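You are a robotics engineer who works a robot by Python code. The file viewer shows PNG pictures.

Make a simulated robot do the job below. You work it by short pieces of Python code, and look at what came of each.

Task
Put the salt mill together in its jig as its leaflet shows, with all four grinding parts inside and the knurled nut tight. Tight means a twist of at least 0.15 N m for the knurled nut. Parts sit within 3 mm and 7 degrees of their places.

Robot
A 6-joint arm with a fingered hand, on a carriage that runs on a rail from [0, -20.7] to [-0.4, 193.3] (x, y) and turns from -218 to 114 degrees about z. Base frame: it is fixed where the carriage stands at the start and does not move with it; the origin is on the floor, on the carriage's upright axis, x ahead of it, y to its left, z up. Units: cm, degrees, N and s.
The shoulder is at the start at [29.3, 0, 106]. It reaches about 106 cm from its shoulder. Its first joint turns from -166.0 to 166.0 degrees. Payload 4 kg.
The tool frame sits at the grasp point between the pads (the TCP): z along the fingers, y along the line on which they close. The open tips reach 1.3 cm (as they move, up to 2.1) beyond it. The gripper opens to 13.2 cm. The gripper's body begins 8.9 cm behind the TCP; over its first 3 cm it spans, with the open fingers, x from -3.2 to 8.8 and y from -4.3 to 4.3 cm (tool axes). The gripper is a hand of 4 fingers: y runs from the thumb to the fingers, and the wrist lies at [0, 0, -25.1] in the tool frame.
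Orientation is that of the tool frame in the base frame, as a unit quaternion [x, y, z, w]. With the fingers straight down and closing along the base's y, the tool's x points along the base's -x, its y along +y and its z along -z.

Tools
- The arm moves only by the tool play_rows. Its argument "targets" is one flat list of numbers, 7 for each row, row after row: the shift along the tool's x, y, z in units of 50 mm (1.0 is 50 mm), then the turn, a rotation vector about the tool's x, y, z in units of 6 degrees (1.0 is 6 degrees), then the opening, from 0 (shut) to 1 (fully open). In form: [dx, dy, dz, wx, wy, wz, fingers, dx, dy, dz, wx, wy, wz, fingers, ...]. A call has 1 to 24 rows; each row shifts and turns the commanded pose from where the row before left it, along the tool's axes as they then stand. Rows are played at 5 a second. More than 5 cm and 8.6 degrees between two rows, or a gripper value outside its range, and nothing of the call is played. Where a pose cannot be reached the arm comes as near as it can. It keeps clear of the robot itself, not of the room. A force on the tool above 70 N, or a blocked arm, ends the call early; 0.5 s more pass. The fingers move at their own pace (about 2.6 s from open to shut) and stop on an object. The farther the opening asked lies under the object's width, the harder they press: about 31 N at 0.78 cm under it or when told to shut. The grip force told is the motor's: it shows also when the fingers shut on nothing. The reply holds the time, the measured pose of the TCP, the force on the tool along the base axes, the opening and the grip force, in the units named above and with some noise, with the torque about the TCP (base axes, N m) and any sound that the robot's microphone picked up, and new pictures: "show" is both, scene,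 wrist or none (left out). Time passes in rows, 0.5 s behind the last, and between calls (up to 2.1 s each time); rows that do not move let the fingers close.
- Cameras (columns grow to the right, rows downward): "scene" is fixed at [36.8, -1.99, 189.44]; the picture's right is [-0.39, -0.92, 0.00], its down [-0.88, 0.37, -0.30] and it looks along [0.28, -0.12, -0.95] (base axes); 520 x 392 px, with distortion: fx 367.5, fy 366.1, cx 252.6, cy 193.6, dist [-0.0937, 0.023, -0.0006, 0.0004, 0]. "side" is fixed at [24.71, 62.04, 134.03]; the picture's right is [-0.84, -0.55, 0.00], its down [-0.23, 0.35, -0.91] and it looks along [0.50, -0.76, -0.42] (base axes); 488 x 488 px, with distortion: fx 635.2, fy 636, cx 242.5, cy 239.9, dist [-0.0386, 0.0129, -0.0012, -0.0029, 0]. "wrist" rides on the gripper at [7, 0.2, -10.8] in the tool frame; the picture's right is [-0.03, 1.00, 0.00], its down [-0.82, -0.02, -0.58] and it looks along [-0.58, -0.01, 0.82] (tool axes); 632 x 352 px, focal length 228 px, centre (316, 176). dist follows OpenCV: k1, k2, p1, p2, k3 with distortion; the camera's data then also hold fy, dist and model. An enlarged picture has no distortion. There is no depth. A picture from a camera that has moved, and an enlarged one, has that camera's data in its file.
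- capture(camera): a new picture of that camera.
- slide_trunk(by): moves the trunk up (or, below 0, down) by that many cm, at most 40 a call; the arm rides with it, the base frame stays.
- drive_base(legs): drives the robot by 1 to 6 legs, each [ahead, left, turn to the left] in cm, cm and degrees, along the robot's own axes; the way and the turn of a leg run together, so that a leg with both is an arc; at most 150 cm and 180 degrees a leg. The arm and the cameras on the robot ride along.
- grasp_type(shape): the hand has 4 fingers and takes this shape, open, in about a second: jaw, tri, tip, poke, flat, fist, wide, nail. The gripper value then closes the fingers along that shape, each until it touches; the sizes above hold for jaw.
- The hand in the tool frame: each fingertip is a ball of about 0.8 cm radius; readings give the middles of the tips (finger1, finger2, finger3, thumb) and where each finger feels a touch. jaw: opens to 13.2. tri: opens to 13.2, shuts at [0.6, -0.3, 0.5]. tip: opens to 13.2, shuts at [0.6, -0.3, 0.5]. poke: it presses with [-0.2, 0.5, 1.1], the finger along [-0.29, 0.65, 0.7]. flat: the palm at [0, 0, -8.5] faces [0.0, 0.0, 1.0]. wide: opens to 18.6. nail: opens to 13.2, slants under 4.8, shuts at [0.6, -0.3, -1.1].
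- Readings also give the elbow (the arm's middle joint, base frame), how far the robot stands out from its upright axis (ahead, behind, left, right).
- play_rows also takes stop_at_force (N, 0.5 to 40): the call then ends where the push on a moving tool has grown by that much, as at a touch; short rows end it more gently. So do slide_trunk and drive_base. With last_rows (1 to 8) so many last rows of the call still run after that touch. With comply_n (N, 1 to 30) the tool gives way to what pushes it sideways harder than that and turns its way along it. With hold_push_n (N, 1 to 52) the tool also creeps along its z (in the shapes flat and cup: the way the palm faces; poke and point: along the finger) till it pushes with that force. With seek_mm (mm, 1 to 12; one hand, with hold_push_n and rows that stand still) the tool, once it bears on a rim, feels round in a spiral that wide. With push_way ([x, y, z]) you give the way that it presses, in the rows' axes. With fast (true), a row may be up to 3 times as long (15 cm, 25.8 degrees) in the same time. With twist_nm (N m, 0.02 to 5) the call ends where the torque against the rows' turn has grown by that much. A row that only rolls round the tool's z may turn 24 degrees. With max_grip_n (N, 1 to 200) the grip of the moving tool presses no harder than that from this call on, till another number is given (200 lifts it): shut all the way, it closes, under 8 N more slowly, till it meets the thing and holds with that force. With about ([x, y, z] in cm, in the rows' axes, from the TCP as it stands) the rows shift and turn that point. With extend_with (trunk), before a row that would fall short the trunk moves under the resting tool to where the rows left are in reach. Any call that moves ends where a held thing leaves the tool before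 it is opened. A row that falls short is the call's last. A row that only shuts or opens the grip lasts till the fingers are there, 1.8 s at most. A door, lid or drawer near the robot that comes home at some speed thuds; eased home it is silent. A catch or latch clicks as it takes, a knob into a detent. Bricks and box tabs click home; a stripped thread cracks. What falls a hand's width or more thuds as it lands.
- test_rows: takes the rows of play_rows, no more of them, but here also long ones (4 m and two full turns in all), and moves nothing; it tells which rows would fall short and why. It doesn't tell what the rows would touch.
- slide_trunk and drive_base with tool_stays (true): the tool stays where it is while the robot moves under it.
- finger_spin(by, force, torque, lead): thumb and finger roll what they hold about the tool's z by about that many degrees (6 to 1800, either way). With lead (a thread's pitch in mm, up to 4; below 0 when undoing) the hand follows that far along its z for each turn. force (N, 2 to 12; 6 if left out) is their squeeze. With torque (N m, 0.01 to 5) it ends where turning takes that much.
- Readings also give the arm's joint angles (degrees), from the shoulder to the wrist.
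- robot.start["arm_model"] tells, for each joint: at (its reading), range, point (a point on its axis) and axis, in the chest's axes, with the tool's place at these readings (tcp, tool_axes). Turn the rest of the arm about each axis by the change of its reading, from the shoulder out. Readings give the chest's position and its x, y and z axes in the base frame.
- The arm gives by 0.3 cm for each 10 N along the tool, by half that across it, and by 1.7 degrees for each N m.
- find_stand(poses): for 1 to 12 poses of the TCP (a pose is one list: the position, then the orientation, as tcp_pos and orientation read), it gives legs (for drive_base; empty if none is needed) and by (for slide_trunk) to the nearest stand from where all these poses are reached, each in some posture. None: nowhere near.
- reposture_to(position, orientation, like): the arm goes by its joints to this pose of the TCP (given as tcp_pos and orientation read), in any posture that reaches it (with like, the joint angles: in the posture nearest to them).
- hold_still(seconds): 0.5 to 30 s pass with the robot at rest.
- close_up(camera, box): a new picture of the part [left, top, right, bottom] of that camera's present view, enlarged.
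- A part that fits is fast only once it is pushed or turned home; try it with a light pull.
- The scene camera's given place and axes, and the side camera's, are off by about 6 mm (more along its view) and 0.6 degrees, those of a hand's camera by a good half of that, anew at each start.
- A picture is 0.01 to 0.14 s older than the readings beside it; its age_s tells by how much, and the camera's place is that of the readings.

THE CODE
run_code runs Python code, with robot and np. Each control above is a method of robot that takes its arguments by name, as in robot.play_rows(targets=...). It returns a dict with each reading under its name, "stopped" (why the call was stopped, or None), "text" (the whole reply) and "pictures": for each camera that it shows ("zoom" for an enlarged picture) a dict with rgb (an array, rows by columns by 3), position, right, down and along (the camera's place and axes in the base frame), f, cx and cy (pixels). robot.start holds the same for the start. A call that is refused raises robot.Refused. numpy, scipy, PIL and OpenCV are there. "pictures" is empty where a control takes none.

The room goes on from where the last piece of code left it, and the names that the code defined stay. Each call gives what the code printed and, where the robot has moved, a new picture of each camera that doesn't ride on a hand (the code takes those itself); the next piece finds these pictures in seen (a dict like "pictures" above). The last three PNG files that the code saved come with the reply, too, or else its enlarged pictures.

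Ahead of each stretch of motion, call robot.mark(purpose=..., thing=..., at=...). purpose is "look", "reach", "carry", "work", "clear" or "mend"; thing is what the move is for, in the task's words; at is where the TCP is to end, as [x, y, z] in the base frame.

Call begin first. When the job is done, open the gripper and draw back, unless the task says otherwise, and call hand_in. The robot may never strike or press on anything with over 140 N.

Request:
begin()

```text
The code runs in /workdir/runs/start0.
time: 0.0
tcp_pos: [35.93, -33.21, 111.54]
orientation: [0.001, 1.0, 0.0, 0.0]
contact_force: [-0.1, 0.1, 0.3]
torque: [0.0, -0.03, 0.01]
width: 13.17
grasp_force: 0.0
shape: jaw
fingertips: [[1.81, 7.42, 0.46], [-1.82, 7.46, 0.44], [-1.78, -7.46, 0.54], [1.8, -7.31, 0.52]]
joint angles: [78.7, -8.2, 0.0, 122.5, 0.0, 65.7, -168.7]
elbow: [29.03, 1.72, 148.56]
trunk travel left (down, up): [-37.5, 25.3]
robot x, y, heading: [-0.09, -0.29, -0.0]
stands out: [40.7, 30.0, 216.3, 43.7]
chest position: [29.4, -0.04, 105.87]
chest axes: [[1.0, 0.0, 0.0], [0.0, 1.0, 0.0], [0.0, 0.0, 1.0]]
at 0 s; pictures: scene, side
```

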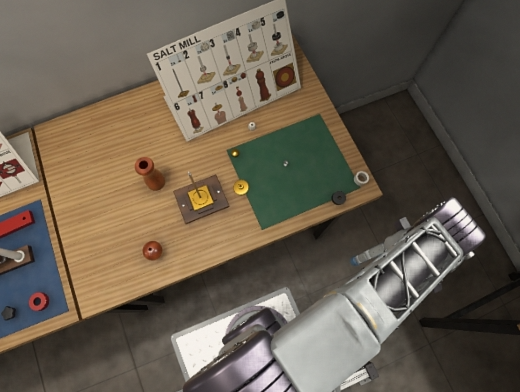

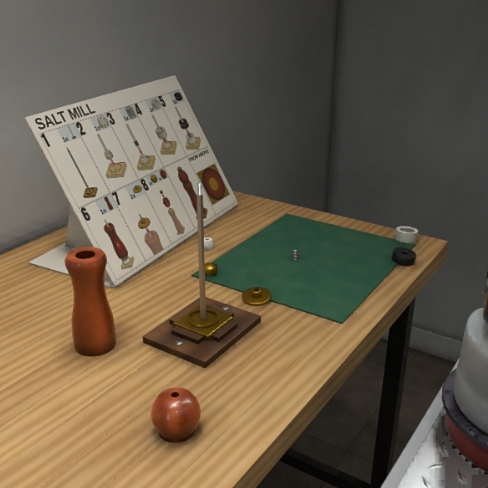

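```python
from PIL import Image
import cv2
print(robot.start.keys())
for k,v in robot.start.items():
    if k not in('pictures','text'): print(k,v)
for k,v in robot.start['pictures'].items():
    print(k,{a:b for a,b in v.items() if a!='rgb'})
def save(p,name,scale=1):
    im=Image.fromarray(p['rgb'])
    if scale!=1: im=im.resize((int(im.width*scale),int(im.height*scale)),Image.LANCZOS)
    im.save(name)
r=robot.close_up(camera='side',box=[20,70,250,300])
print(r['text']); print({a:b for a,b in r['pictures']['zoom'].items() if a!='rgb'}, r['pictures']['zoom']['rgb'].shape)
r=robot.close_up(camera='scene',box=[145,0,305,145])
```

```text
dict_keys(['stopped', 'text', 'time', 'tcp_pos', 'orientation', 'contact_force', 'torque', 'width', 'grasp_force', 'shape', 'fingertips', 'joint angles', 'elbow', 'trunk travel left (down, up)', 'robot x, y, heading', 'stands out', 'chest position', 'chest axes', 'pictures', 'arm_model'])
stopped None
time 0.0
tcp_pos [35.93, -33.21, 111.54]
orientation [0.001, 1.0, 0.0, 0.0]
contact_force [-0.1, 0.1, 0.3]
torque [0.0, -0.03, 0.01]
width 13.17
grasp_force 0.0
shape jaw
fingertips [[1.81, 7.42, 0.46], [-1.82, 7.46, 0.44], [-1.78, -7.46, 0.54], [1.8, -7.31, 0.52]]
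joint angles [78.7, -8.2, 0.0, 122.5, 0.0, 65.7, -168.7]
elbow [29.03, 1.72, 148.56]
trunk travel left (down, up) [-37.5, 25.3]
robot x, y, heading [-0.09, -0.29, -0.0]
stands out [40.7, 30.0, 216.3, 43.7]
chest position [29.4, -0.04, 105.87]
chest axes [[1.0, 0.0, 0.0], [0.0, 1.0, 0.0], [0.0, 0.0, 1.0]]
arm_model {'at': [78.68, -8.16, 0.0, 122.47, 0.0, 65.69, -168.68], 'range': [[-164.0, 164.0], [-84.0, 118.0], [0.0, 0.0], [2.0, 147.0], [-164.0, 164.0], [-115.0, 115.0], [-172.0, 172.0]], 'point': [[0.0, 0.0, -16.25], [0.0, 0.0, 0.0], [-0.35, 1.77, 12.59], [-0.4, 2.01, 42.54], [2.07, -10.35, 41.24], [6.65, -33.2, 30.71], [6.65, -33.2, 23.71]], 'axis': [[0.0, 0.0, -1.0], [0.9805, 0.1963, 0.0], [0.0, 0.0, 0.0], [0.9805, 0.1963, 0.0], [0.1789, -0.8936, -0.4117], [0.9805, 0.1963, 0.0], [0.0, 0.0, -1.0]], 'slides': [False, False, False, False, False, False, False], 'tcp': [6.64, -33.2, 5.57], 'tool_axes': [[-1.0, 0.0, 0.0], [0.0, 1.0, 0.0], [0.0, 0.0, -1.0]]}
scene {'position': array([ 36.8 ,  -1.99, 189.44]), 'right': array([-0.3861, -0.9225,  0.    ]), 'down': array([-0.8799,  0.3683, -0.3002]), 'along': array([ 0.2769, -0.1159, -0.9539]), 'f': 367.5, 'cx': 252.6, 'cy': 193.6, 'fy': 366.1, 'dist': array([-0.0937,  0.023 , -0.0006,  0.0004,  0.    ]), 'model': 'radial', 'age_s': 0.111}
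wrist {'position': array([ 28.85, -33.08, 122.35]), 'right': array([2.490e-02, 9.997e-01, 8.000e-04]), 'down': array([ 0.8158, -0.0207,  0.578 ]), 'along': array([ 0.5778, -0.0138, -0.816 ]), 'f': 227.6, 'cx': 316.0, 'cy': 176.0, 'age_s': 0.049}
side {'position': array([ 24.71,  62.04, 134.03]), 'right': array([-0.8351, -0.55  ,  0.    ]), 'down': array([-0.2295,  0.3484, -0.9088]), 'along': array([ 0.4999, -0.759 , -0.4172]), 'f': 635.2, 'cx': 242.5, 'cy': 239.9, 'fy': 636.0, 'dist': array([-0.0386,  0.0129, -0.0012, -0.0029,  0.    ]), 'model': 'radial', 'age_s': 0.071}
2.12 times; it has an f, cx and cy of its own
{'position': array([ 24.71,  62.04, 134.03]), 'right': array([-0.8351, -0.55  ,  0.    ]), 'down': array([-0.2295,  0.3484, -0.9088]), 'along': array([ 0.4999, -0.759 , -0.4172]), 'f': 1343.5, 'cx': 471.8, 'cy': 360.1, 'age_s': 0.071} (488, 488, 3)
at 0 s; pictures: 002_zoom.png, 003_zoom.png
```

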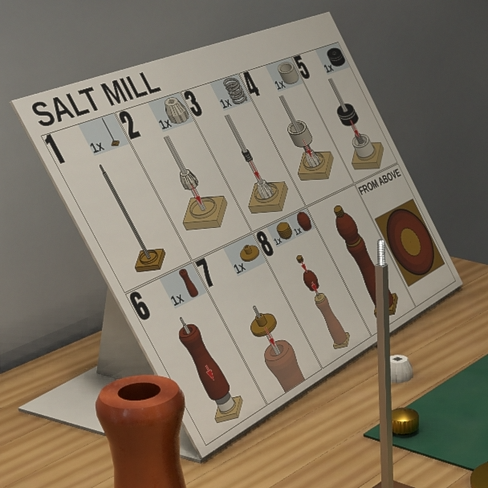

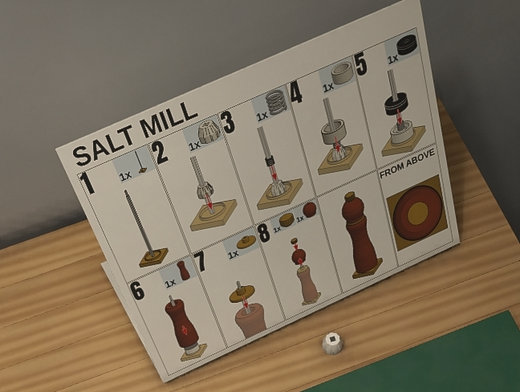

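```python
def zoom(cam,box,name=None,scale=1):
    r=robot.close_up(camera=cam,box=box)
    p=r['pictures']['zoom']
    if name: save(p,name,scale)
    return p
zoom('scene',[180,25,250,90],'a.png',2)
zoom('scene',[232,5,302,70],'b.png',2)
zoom('scene',[175,70,255,140],'c.png',2)
```

```text
at 0 s; pictures: a.png, b.png, c.png
```

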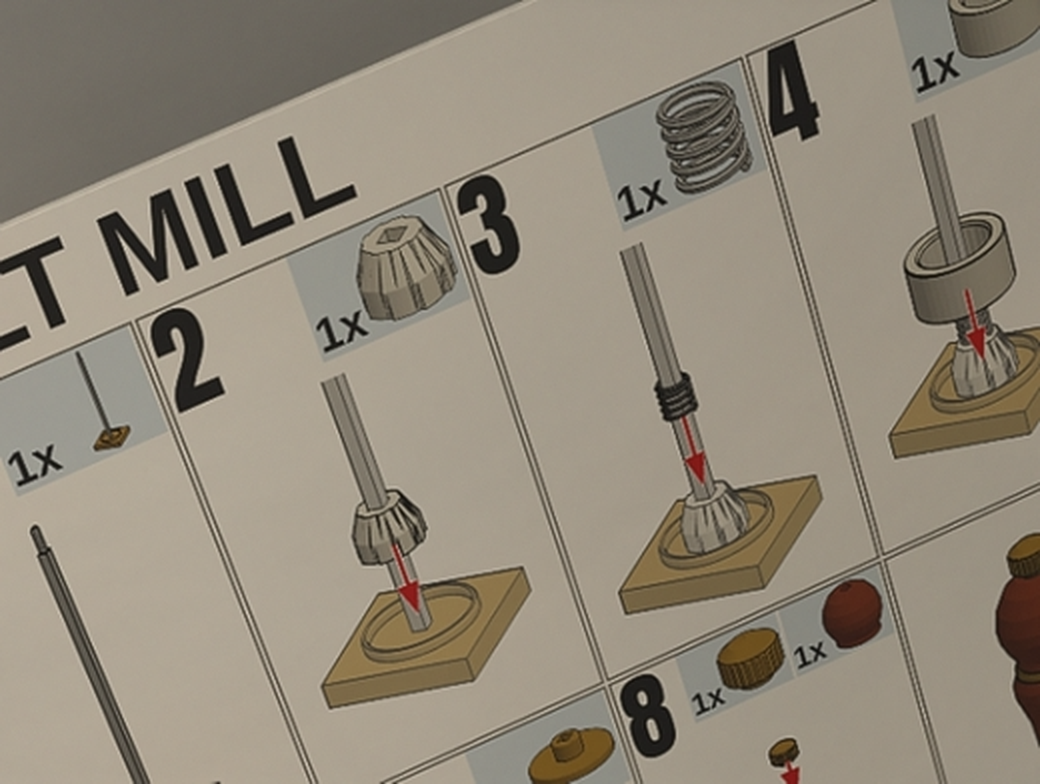

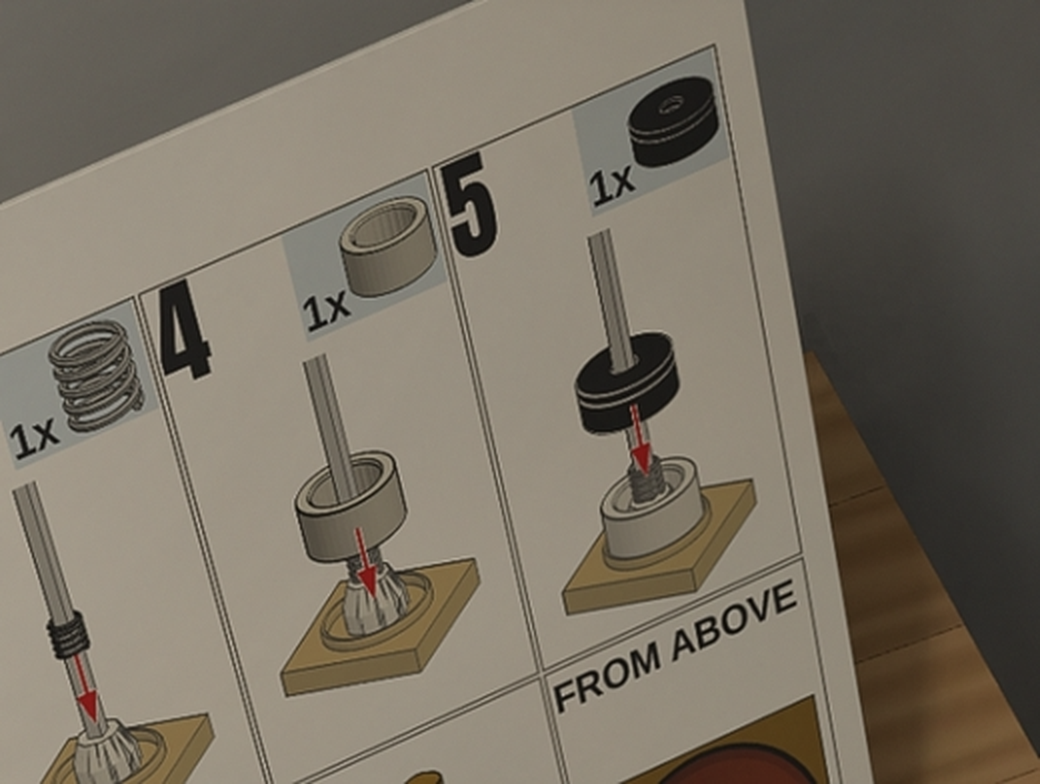

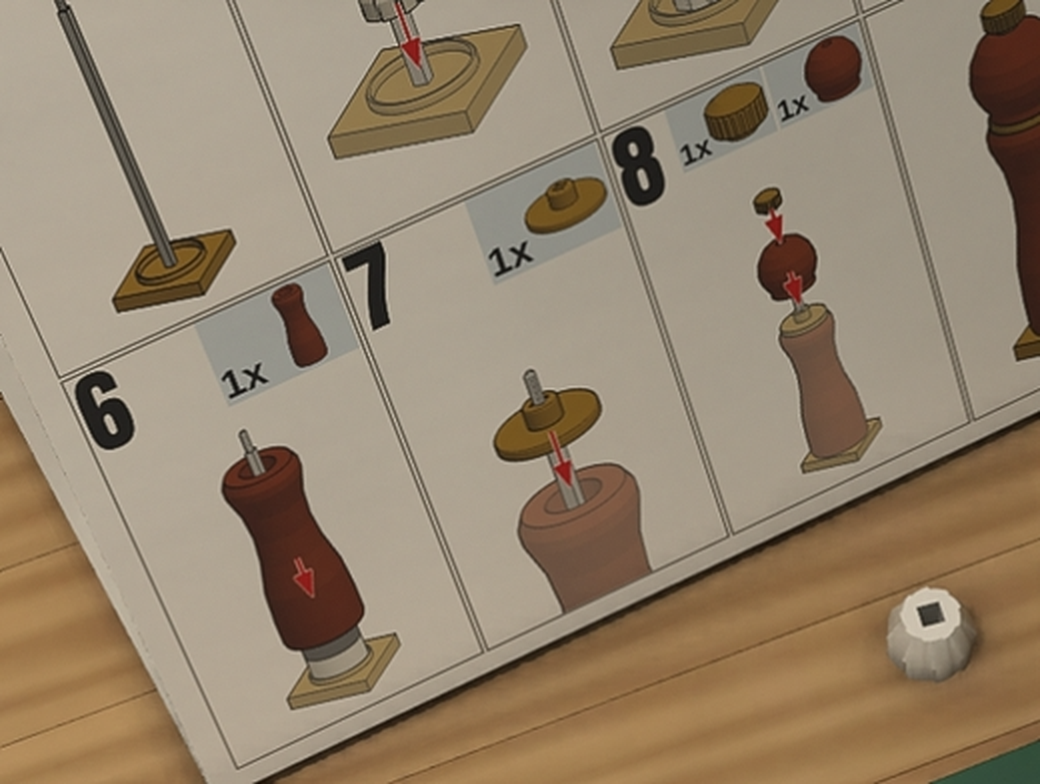

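```python
zoom('side',[85,100,170,185],'a.png',2)
zoom('side',[135,80,220,165],'b.png',2)
zoom('side',[90,165,205,280],'c.png',2)
```

```text
at 0 s; pictures: a.png, b.png, c.png
```

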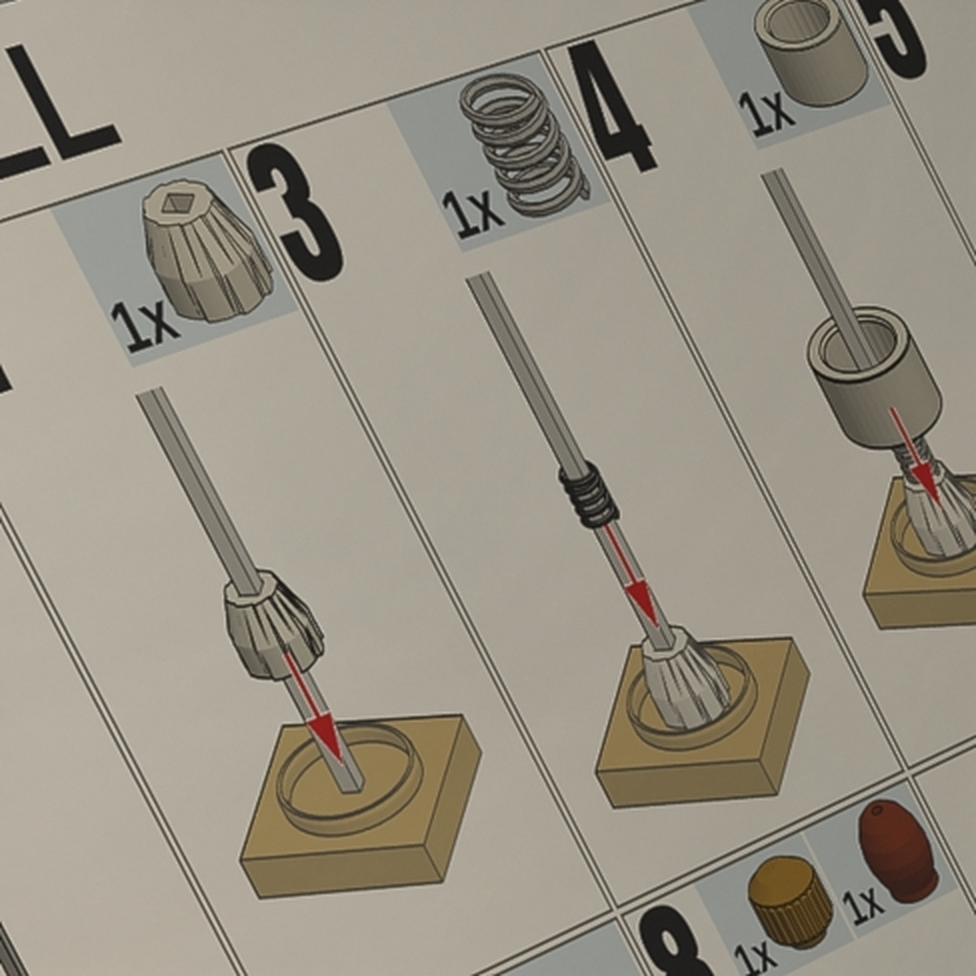

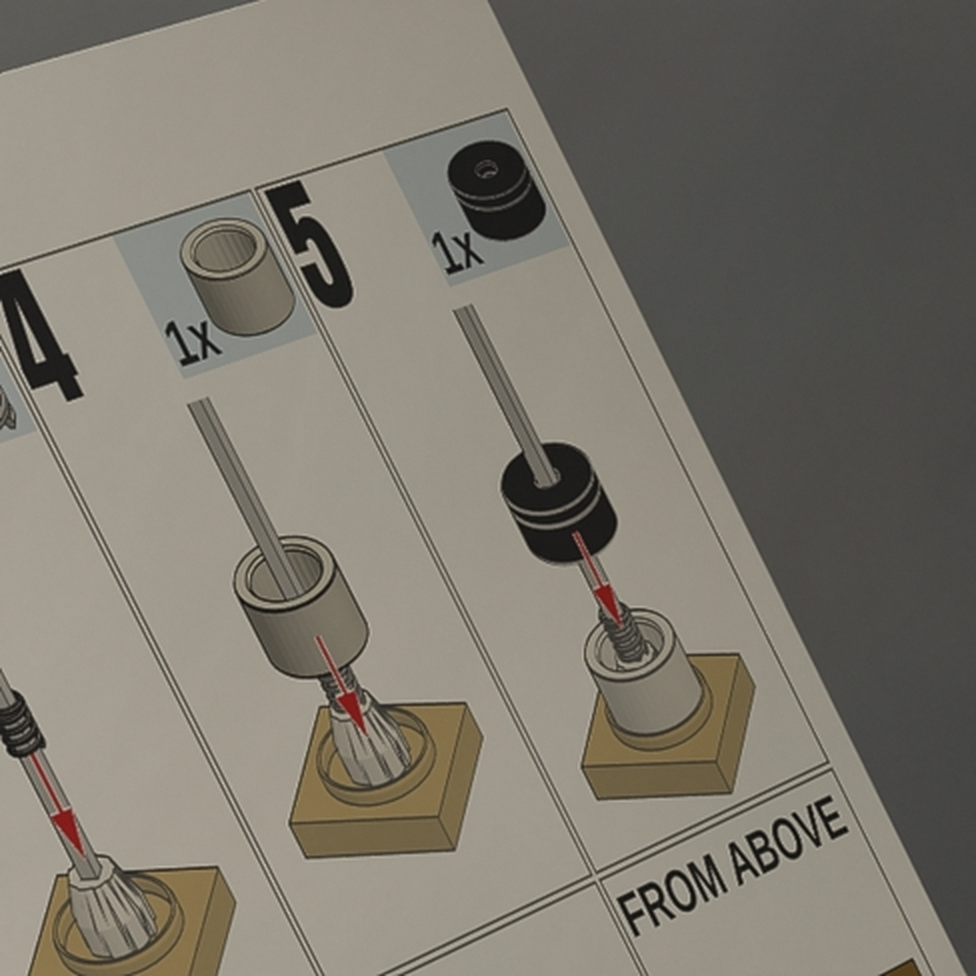

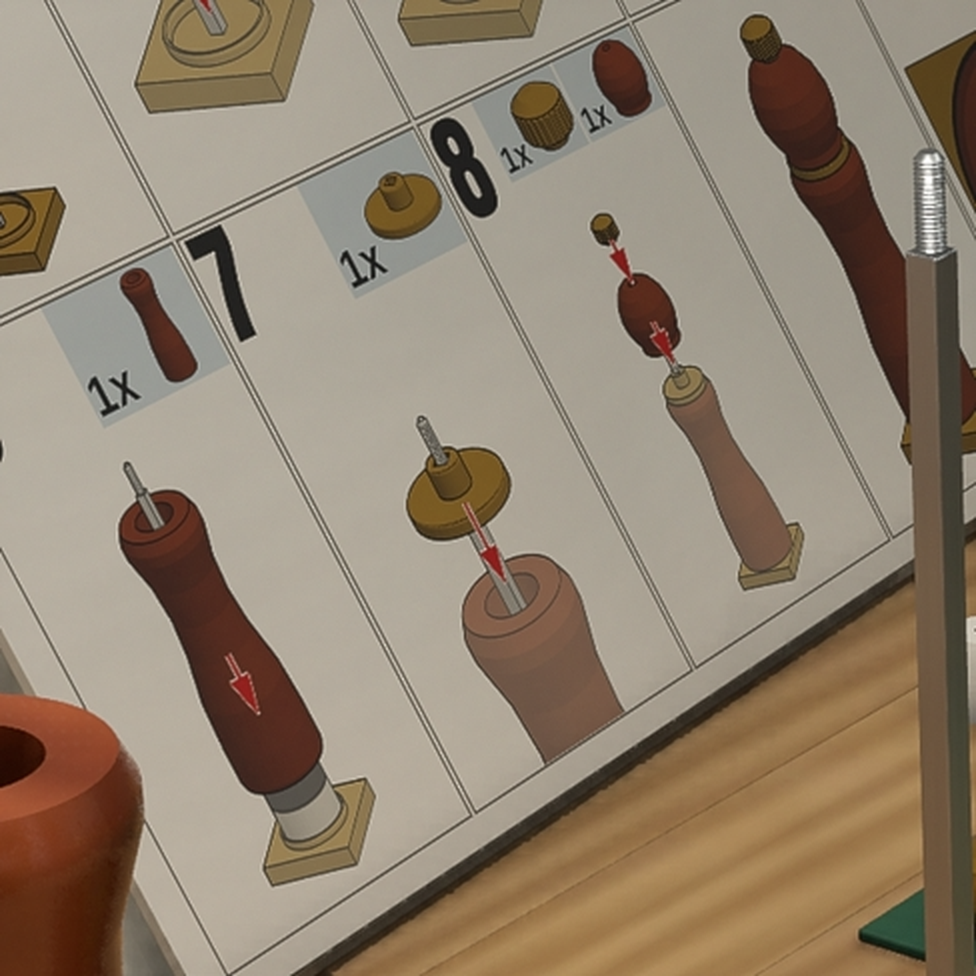

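```python
zoom('scene',[170,155,260,225],'a.png',2)
zoom('side',[135,170,295,370],'b.png',2)
zoom('side',[170,220,280,330],'c.png',2)
```

```text
at 0 s; pictures: a.png, b.png, c.png
```

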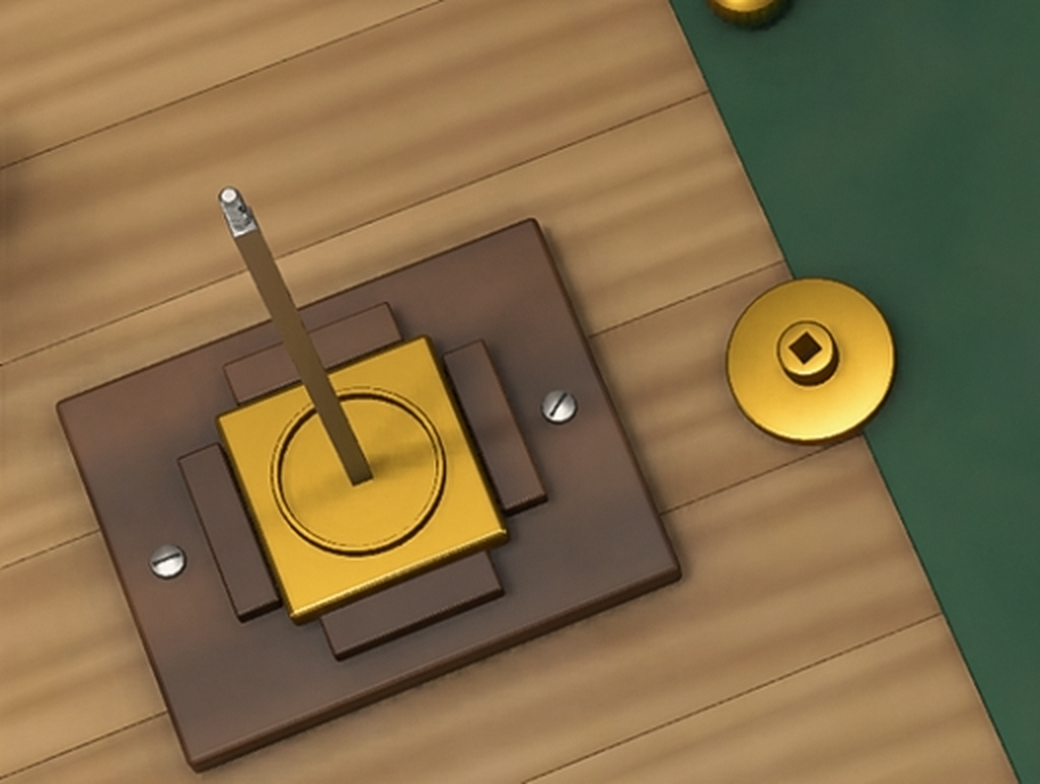

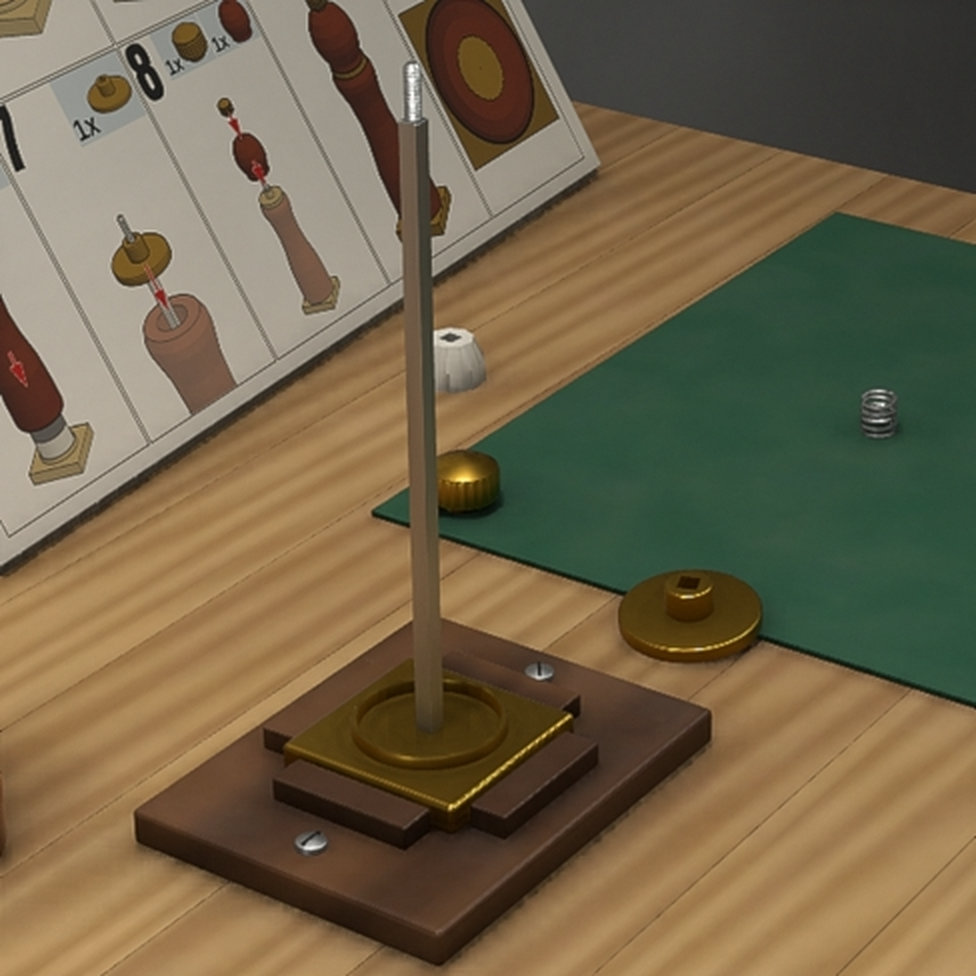

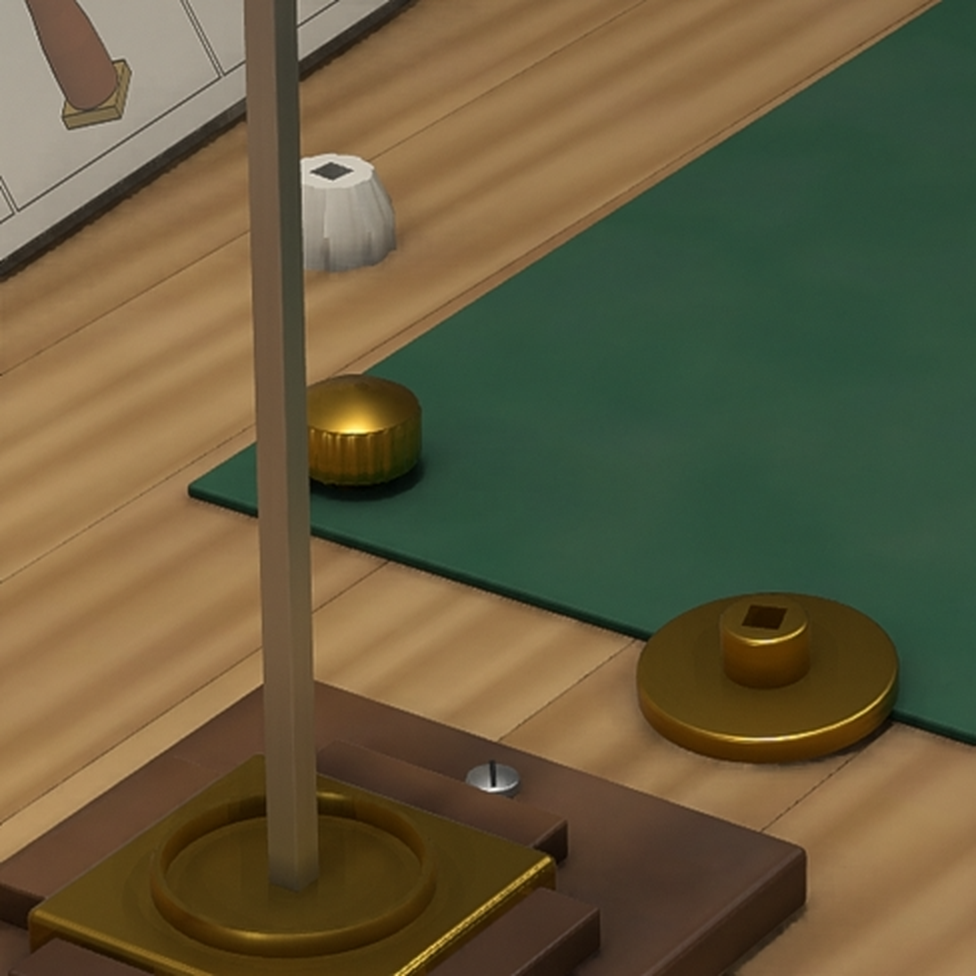

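```python
zoom('scene',[315,160,385,213],'a.png',2)
zoom('side',[365,205,445,285],'b.png',2)
zoom('side',[265,225,325,285],'c.png',2)
```

```text
at 0 s; pictures: a.png, b.png, c.png
```

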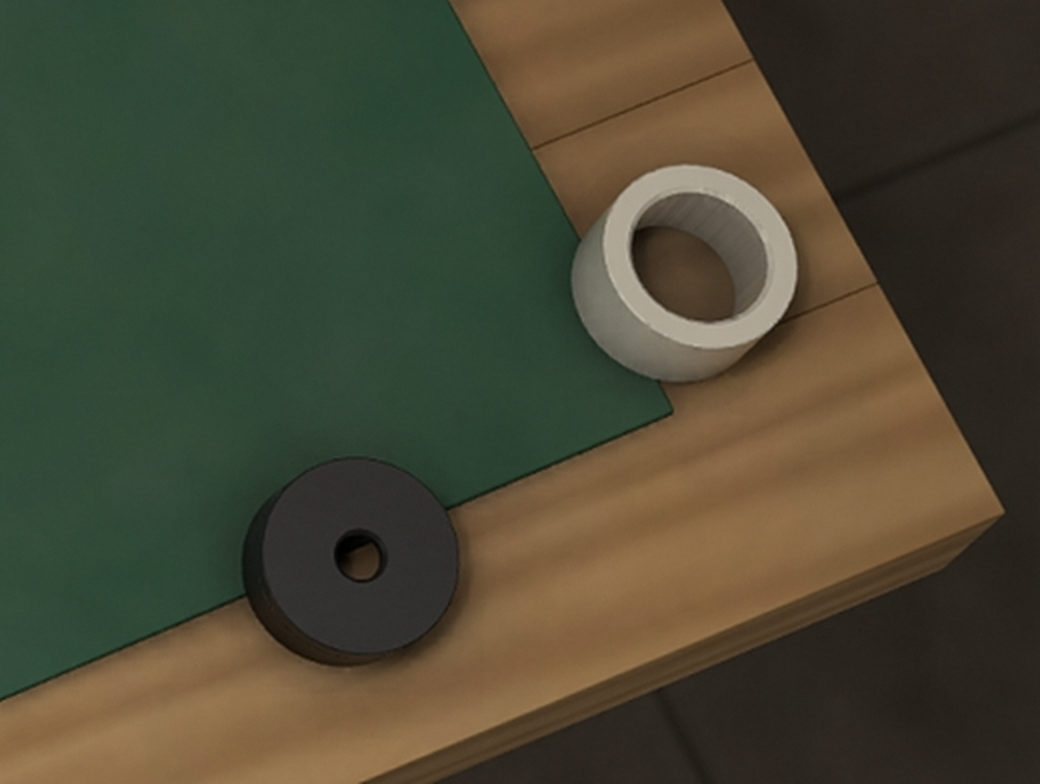

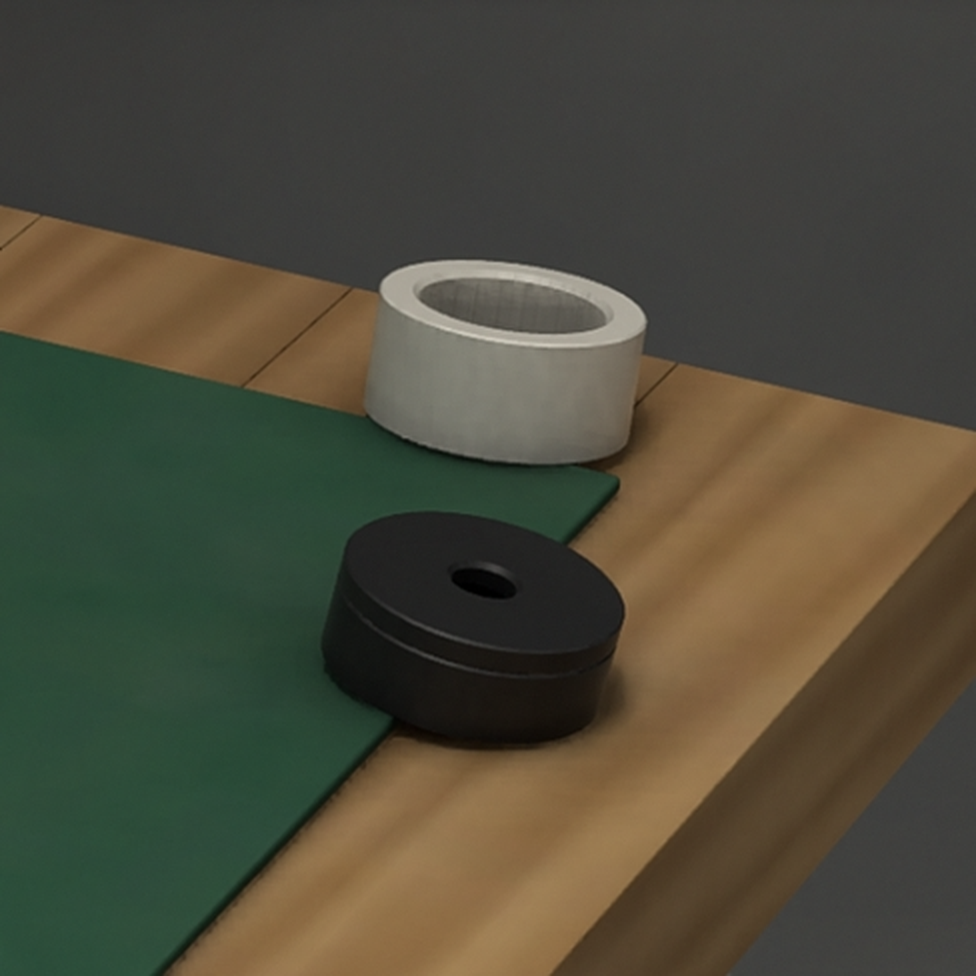

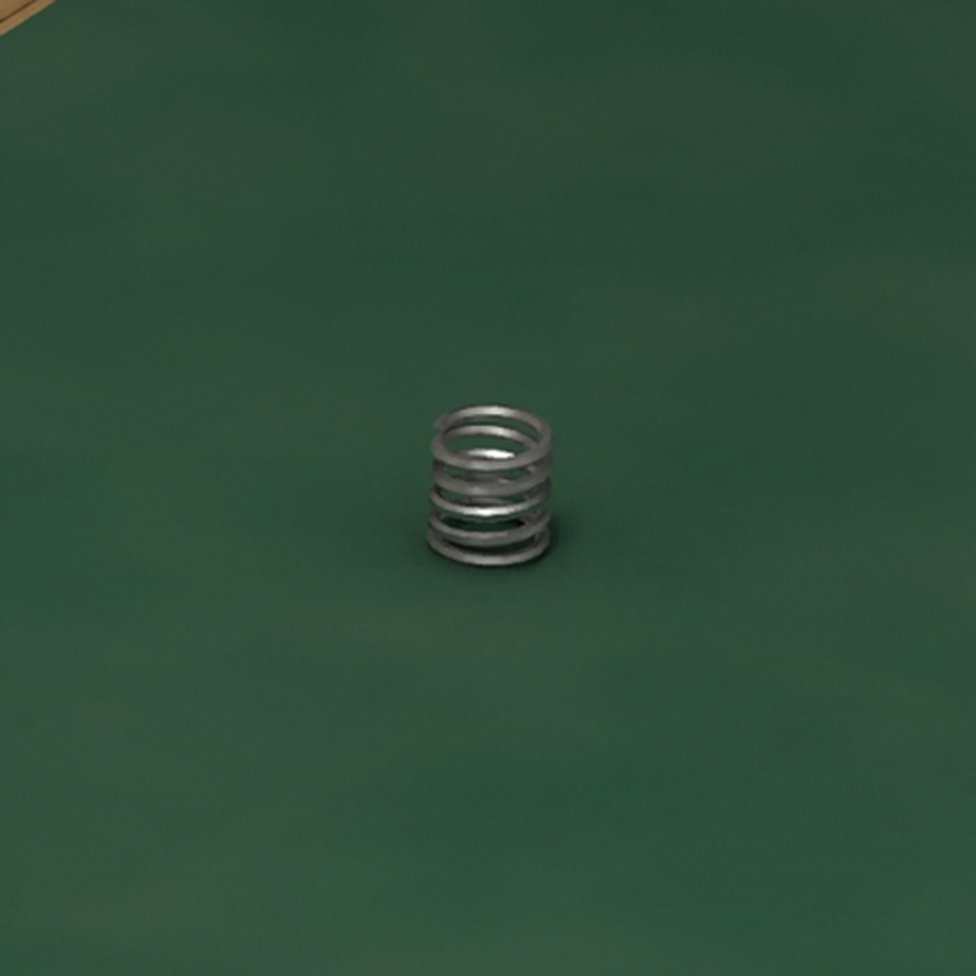

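```python
zoom('scene',[105,145,225,270],'a.png',2)
zoom('side',[40,235,230,450],'b.png',2)
save(robot.start['pictures']['wrist'],'c.png',2)
```

```text
at 0 s; pictures: a.png, b.png, c.png
```

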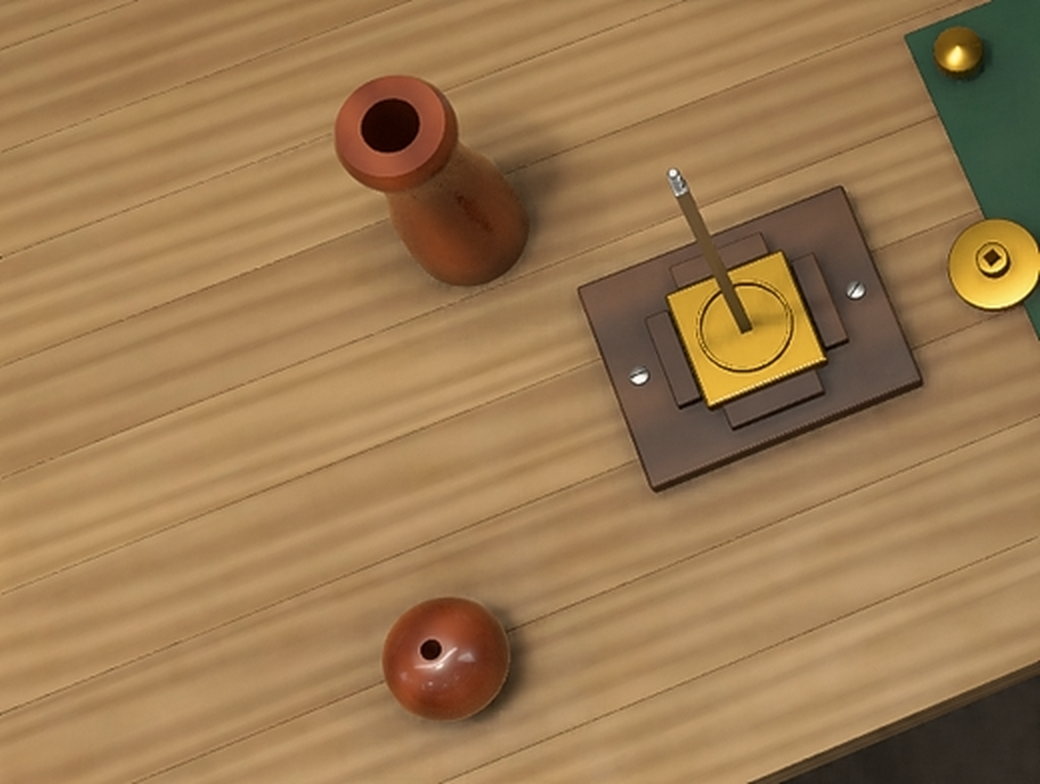

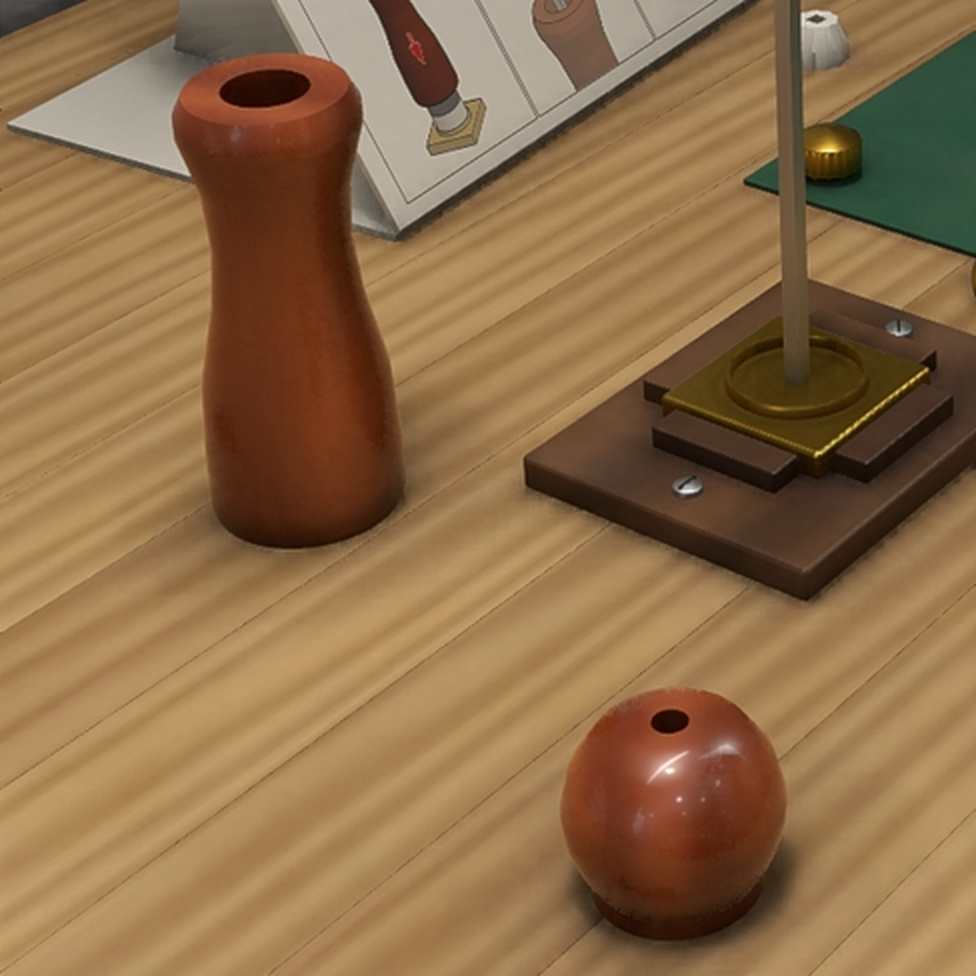

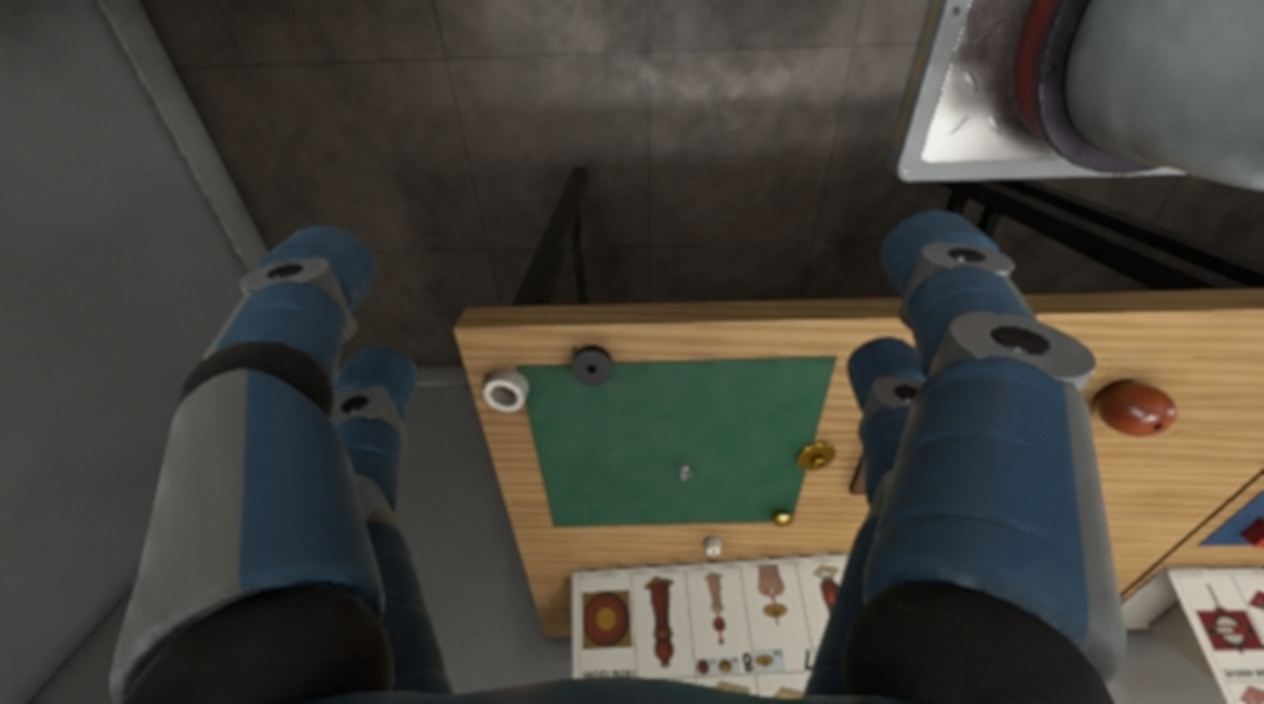

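```python
from scipy.spatial.transform import Rotation as Rot
from scipy.optimize import least_squares
np.set_printoptions(precision=3,suppress=True,linewidth=160)
def ray(p,u,v,s=1):
    u=(u+0.5)/s-0.5; v=(v+0.5)/s-0.5
    x=(u-p['cx'])/p['f']; y=(v-p['cy'])/p.get('fy',p['f'])
    if 'dist' in p:
        x,y=cv2.undistortPoints(np.array([[[x,y]]],float),np.eye(3),np.array(p['dist'],float))[0,0]
    d=x*np.array(p['right'])+y*np.array(p['down'])+np.array(p['along'])
    return np.array(p['position'],float),d/np.linalg.norm(d)
def tri(rays):
    A=np.zeros((3,3));b=np.zeros(3)
    for o,d in rays:
        M=np.eye(3)-np.outer(d,d);A+=M;b+=M@o
    X=np.linalg.solve(A,b)
    return X,[round(float(np.linalg.norm(np.cross(X-o,d))),3) for o,d in rays]
def onz(r,z):
    o,d=r; return o+d*(z-o[2])/d[2]
Z={}
Z['s_jig']=zoom('scene',[170,155,260,225]); Z['d_jig']=zoom('side',[135,170,295,370])
Z['s_ring']=zoom('scene',[315,160,385,213]); Z['d_ring']=zoom('side',[365,205,445,285])
Z['s_body']=zoom('scene',[105,145,225,270]); Z['d_body']=zoom('side',[40,235,230,450])
Z['s_cone']=zoom('scene',[175,70,255,140]); Z['d_cone']=zoom('side',[170,220,280,330])
for k,p in Z.items(): print(k,p['f'],p['cx'],p['cy'],p.get('fy'))
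obs={
'shafttop':[('s_jig',229,195),('d_jig',412,64)],
'screwL':[('s_jig',168,560),('d_jig',311,840)],
'screwR':[('s_jig',559,405),('d_jig',539,669)],
'plate':[('s_jig',805,347),('d_jig',688,582)],
'jigFL':[('s_jig',193,762),('d_jig',441,935)],
'jigFR':[('s_jig',680,570),('d_jig',711,711)],
'jigBL':[('s_jig',57,405),('d_jig',136,811)],
'ring':[('s_ring',700,257),('d_ring',513,304)],
'holder':[('s_ring',360,555),('d_ring',484,581)],
'matFR':[('s_ring',672,411),('d_ring',619,481)],
'body':[('s_body',390,126),('d_body',265,88)],
'knob':[('s_body',430,650),('d_body',670,721)],
'nut':[('s_body',958,50),('d_body',832,135)],
'matBL':[('s_body',905,37),('d_body',745,180)],
'cone':[('s_cone',930,613),('d_cone',331,171)],
}
for k,o in obs.items():
    print(k,*tri([ray(Z[n],u,v,2) for n,u,v in o]))
S0=robot.start['pictures']
print('spring',tri([ray(S0['scene'],286,163),ray(S0['side'],295,254.5)]))
```

```text
s_jig 2036.3 469.7 215.8 None
d_jig 1548.4 310.8 170.2 None
s_ring 2673.8 -455.5 248.0 None
d_ring 3824.0 -739.9 212.4 None
s_body 1126.4 533.0 151.7 None
d_body 1433.4 487.4 10.8 None
s_cone 2001.2 467.8 685.0 None
d_cone 2815.6 321.4 88.2 None
shafttop [ 71.992   0.169 106.403] [0.124, 0.124]
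screwL [71.956  5.756 85.056] [0.229, 0.229]
screwR [71.966 -5.423 85.059] [0.209, 0.209]
plate [ 70.818 -12.142  85.351] [0.184, 0.184]
jigFL [66.578  6.993 84.709] [0.192, 0.192]
jigFR [66.538 -6.748 84.704] [0.224, 0.224]
jigBL [77.284  7.092 84.825] [0.222, 0.222]
ring [ 59.024 -47.289  85.525] [0.124, 0.124]
holder [ 56.037 -38.002  85.229] [0.128, 0.128]
matFR [ 56.629 -46.     83.57 ] [0.12, 0.12]
body [82.555 11.136 97.74 ] [0.187, 0.187]
knob [62.249 18.383 88.753] [0.212, 0.212]
nut [ 81.478 -14.685  85.604] [0.14, 0.14]
matBL [ 83.996 -12.648  83.857] [0.196, 0.196]
cone [ 88.519 -23.319  85.271] [0.16, 0.16]
spring (array([ 72.611, -27.993,  84.507]), [0.181, 0.181])
at 0 s; pictures: 023_zoom.png, 024_zoom.png, 025_zoom.png
```

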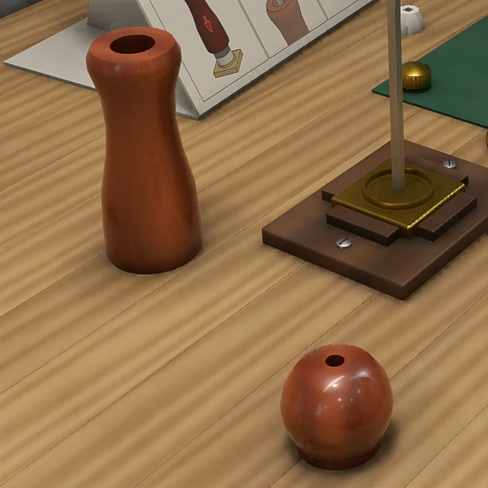

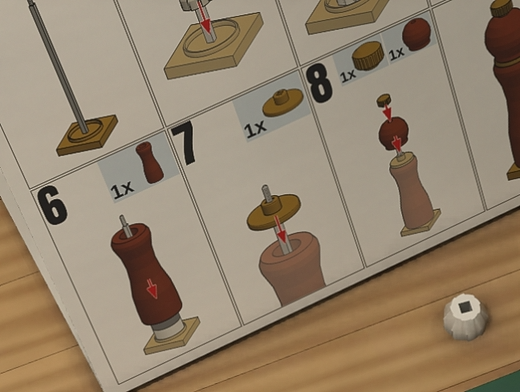

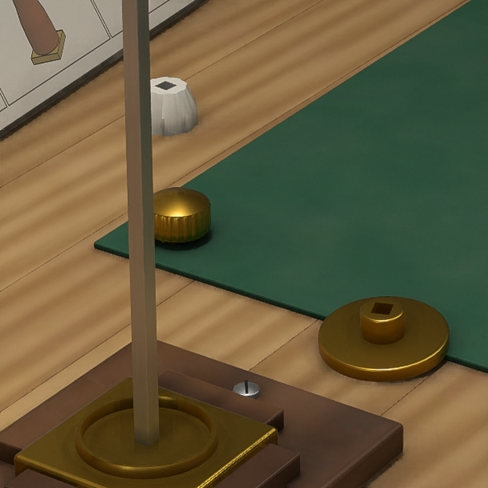

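```python
from PIL import ImageDraw
CORR={c:np.zeros(6) for c in('scene','side','wrist')}
SIZE={'scene':(520,392),'side':(488,488),'wrist':(632,352)}
def campose(p,corr=None):
    c=(corr or CORR)[p['cam']]
    R=np.array([p['right'],p['down'],p['along']],float).T
    U,_,Vt=np.linalg.svd(R);R=U@Vt
    return np.array(p['position'],float)+R@c[:3], R@Rot.from_rotvec(c[3:]).as_matrix()
def proj(p,X,corr=None):
    o,R=campose(p,corr); q=(np.atleast_2d(X)-o)@R
    x=q[:,0]/q[:,2];y=q[:,1]/q[:,2]
    if 'dist' in p and p.get('usedist',True):
        k1,k2,p1,p2,k3=p['dist'];r2=x*x+y*y;g=1+k1*r2+k2*r2**2+k3*r2**3
        x,y=x*g+2*p1*x*y+p2*(r2+2*x*x),y*g+p1*(r2+2*y*y)+2*p2*x*y
    uv=np.stack([x*p['f']+p['cx'],y*p.get('fy',p['f'])+p['cy']],1)
    return uv[0] if np.ndim(X)==1 else uv
def ray(p,u,v,s=1):
    u=(u+0.5)/s-0.5; v=(v+0.5)/s-0.5
    x=(u-p['cx'])/p['f']; y=(v-p['cy'])/p.get('fy',p['f'])
    if 'dist' in p:
        x,y=cv2.undistortPoints(np.array([[[x,y]]],float),np.eye(3),np.array(p['dist'],float))[0,0]
    o,R=campose(p); d=R@np.array([x,y,1.])
    return o,d/np.linalg.norm(d)
def cap(cam):
    p=robot.capture(camera=cam)['pictures'][cam]; p['cam']=cam; return p
def zoom(cam,box,name=None,scale=1):
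    p=robot.close_up(camera=cam,box=[float(b) for b in box])['pictures']['zoom']; p['cam']=cam
    if name: save(p,name,scale)
    return p
def zat(cam,X,mag=6,full=None):
    full=full or cap(cam); W,H=SIZE[cam]
    u,v=proj(full,np.array(X,float)); w=W/mag/2;h=H/mag/2
    u=min(max(u,w),W-w); v=min(max(v,h),H-h)
    return zoom(cam,[round(u-w),round(v-h),round(u+w),round(v+h)])
for k in Z: Z[k]['cam']='scene' if k[0]=='s' else 'side'
PT={k:tri([ray(Z[n],u,v,2) for n,u,v in o])[0] for k,o in obs.items()}
for i in range(4):
    p=cap('wrist'); print(p['position'],p['along'],p['right'])
p=zat('wrist',PT['holder']); print({a:b for a,b in p.items() if a!='rgb'}); save(p,'a.png',2)
F={c:cap(c) for c in SIZE}
PT['matFL']=onz(ray(F['scene'],262,228),83.7);PT['matBR']=onz(ray(F['scene'],320,114),83.7)
PT['jigBR']=onz(ray(Z['s_jig'],533,220,2),84.8)
print(PT)
```

```text
[ 28.85 -33.08 122.35] [ 0.578 -0.014 -0.816] [0.025 1.    0.001]
[ 28.85 -33.08 122.35] [ 0.578 -0.014 -0.816] [0.025 1.    0.001]
[ 28.85 -33.08 122.35] [ 0.578 -0.014 -0.816] [0.025 1.    0.001]
[ 28.85 -33.08 122.35] [ 0.578 -0.014 -0.816] [0.025 1.    0.001]
{'position': array([ 28.85, -33.08, 122.35]), 'right': array([0.025, 1.   , 0.001]), 'down': array([ 0.816, -0.021,  0.578]), 'along': array([ 0.578, -0.014, -0.816]), 'f': 1356.8, 'cx': 441.2, 'cy': 152.2, 'age_s': 0.049, 'cam': 'wrist'}
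{'shafttop': array([ 71.993,   0.168, 106.402]), 'screwL': array([71.958,  5.755, 85.054]), 'screwR': array([71.967, -5.424, 85.058]), 'plate': array([ 70.819, -12.143,  85.35 ]), 'jigFL': array([66.579,  6.992, 84.707]), 'jigFR': array([66.539, -6.749, 84.702]), 'jigBL': array([77.286,  7.091, 84.823]), 'ring': array([ 59.023, -47.289,  85.525]), 'holder': array([ 56.036, -38.002,  85.23 ]), 'matFR': array([ 56.628, -46.   ,  83.571]), 'body': array([82.557, 11.135, 97.738]), 'knob': array([62.25 , 18.383, 88.751]), 'nut': array([ 81.479, -14.686,  85.603]), 'matBL': array([ 83.998, -12.649,  83.855]), 'cone': array([ 88.521, -23.32 ,  85.27 ]), 'matFL': array([ 56.638, -13.281,  83.7  ]), 'matBR': array([ 84.214, -45.671,  83.7  ]), 'jigBR': array([77.096, -6.776, 84.8  ])}
at 0 s; pictures: a.png
```

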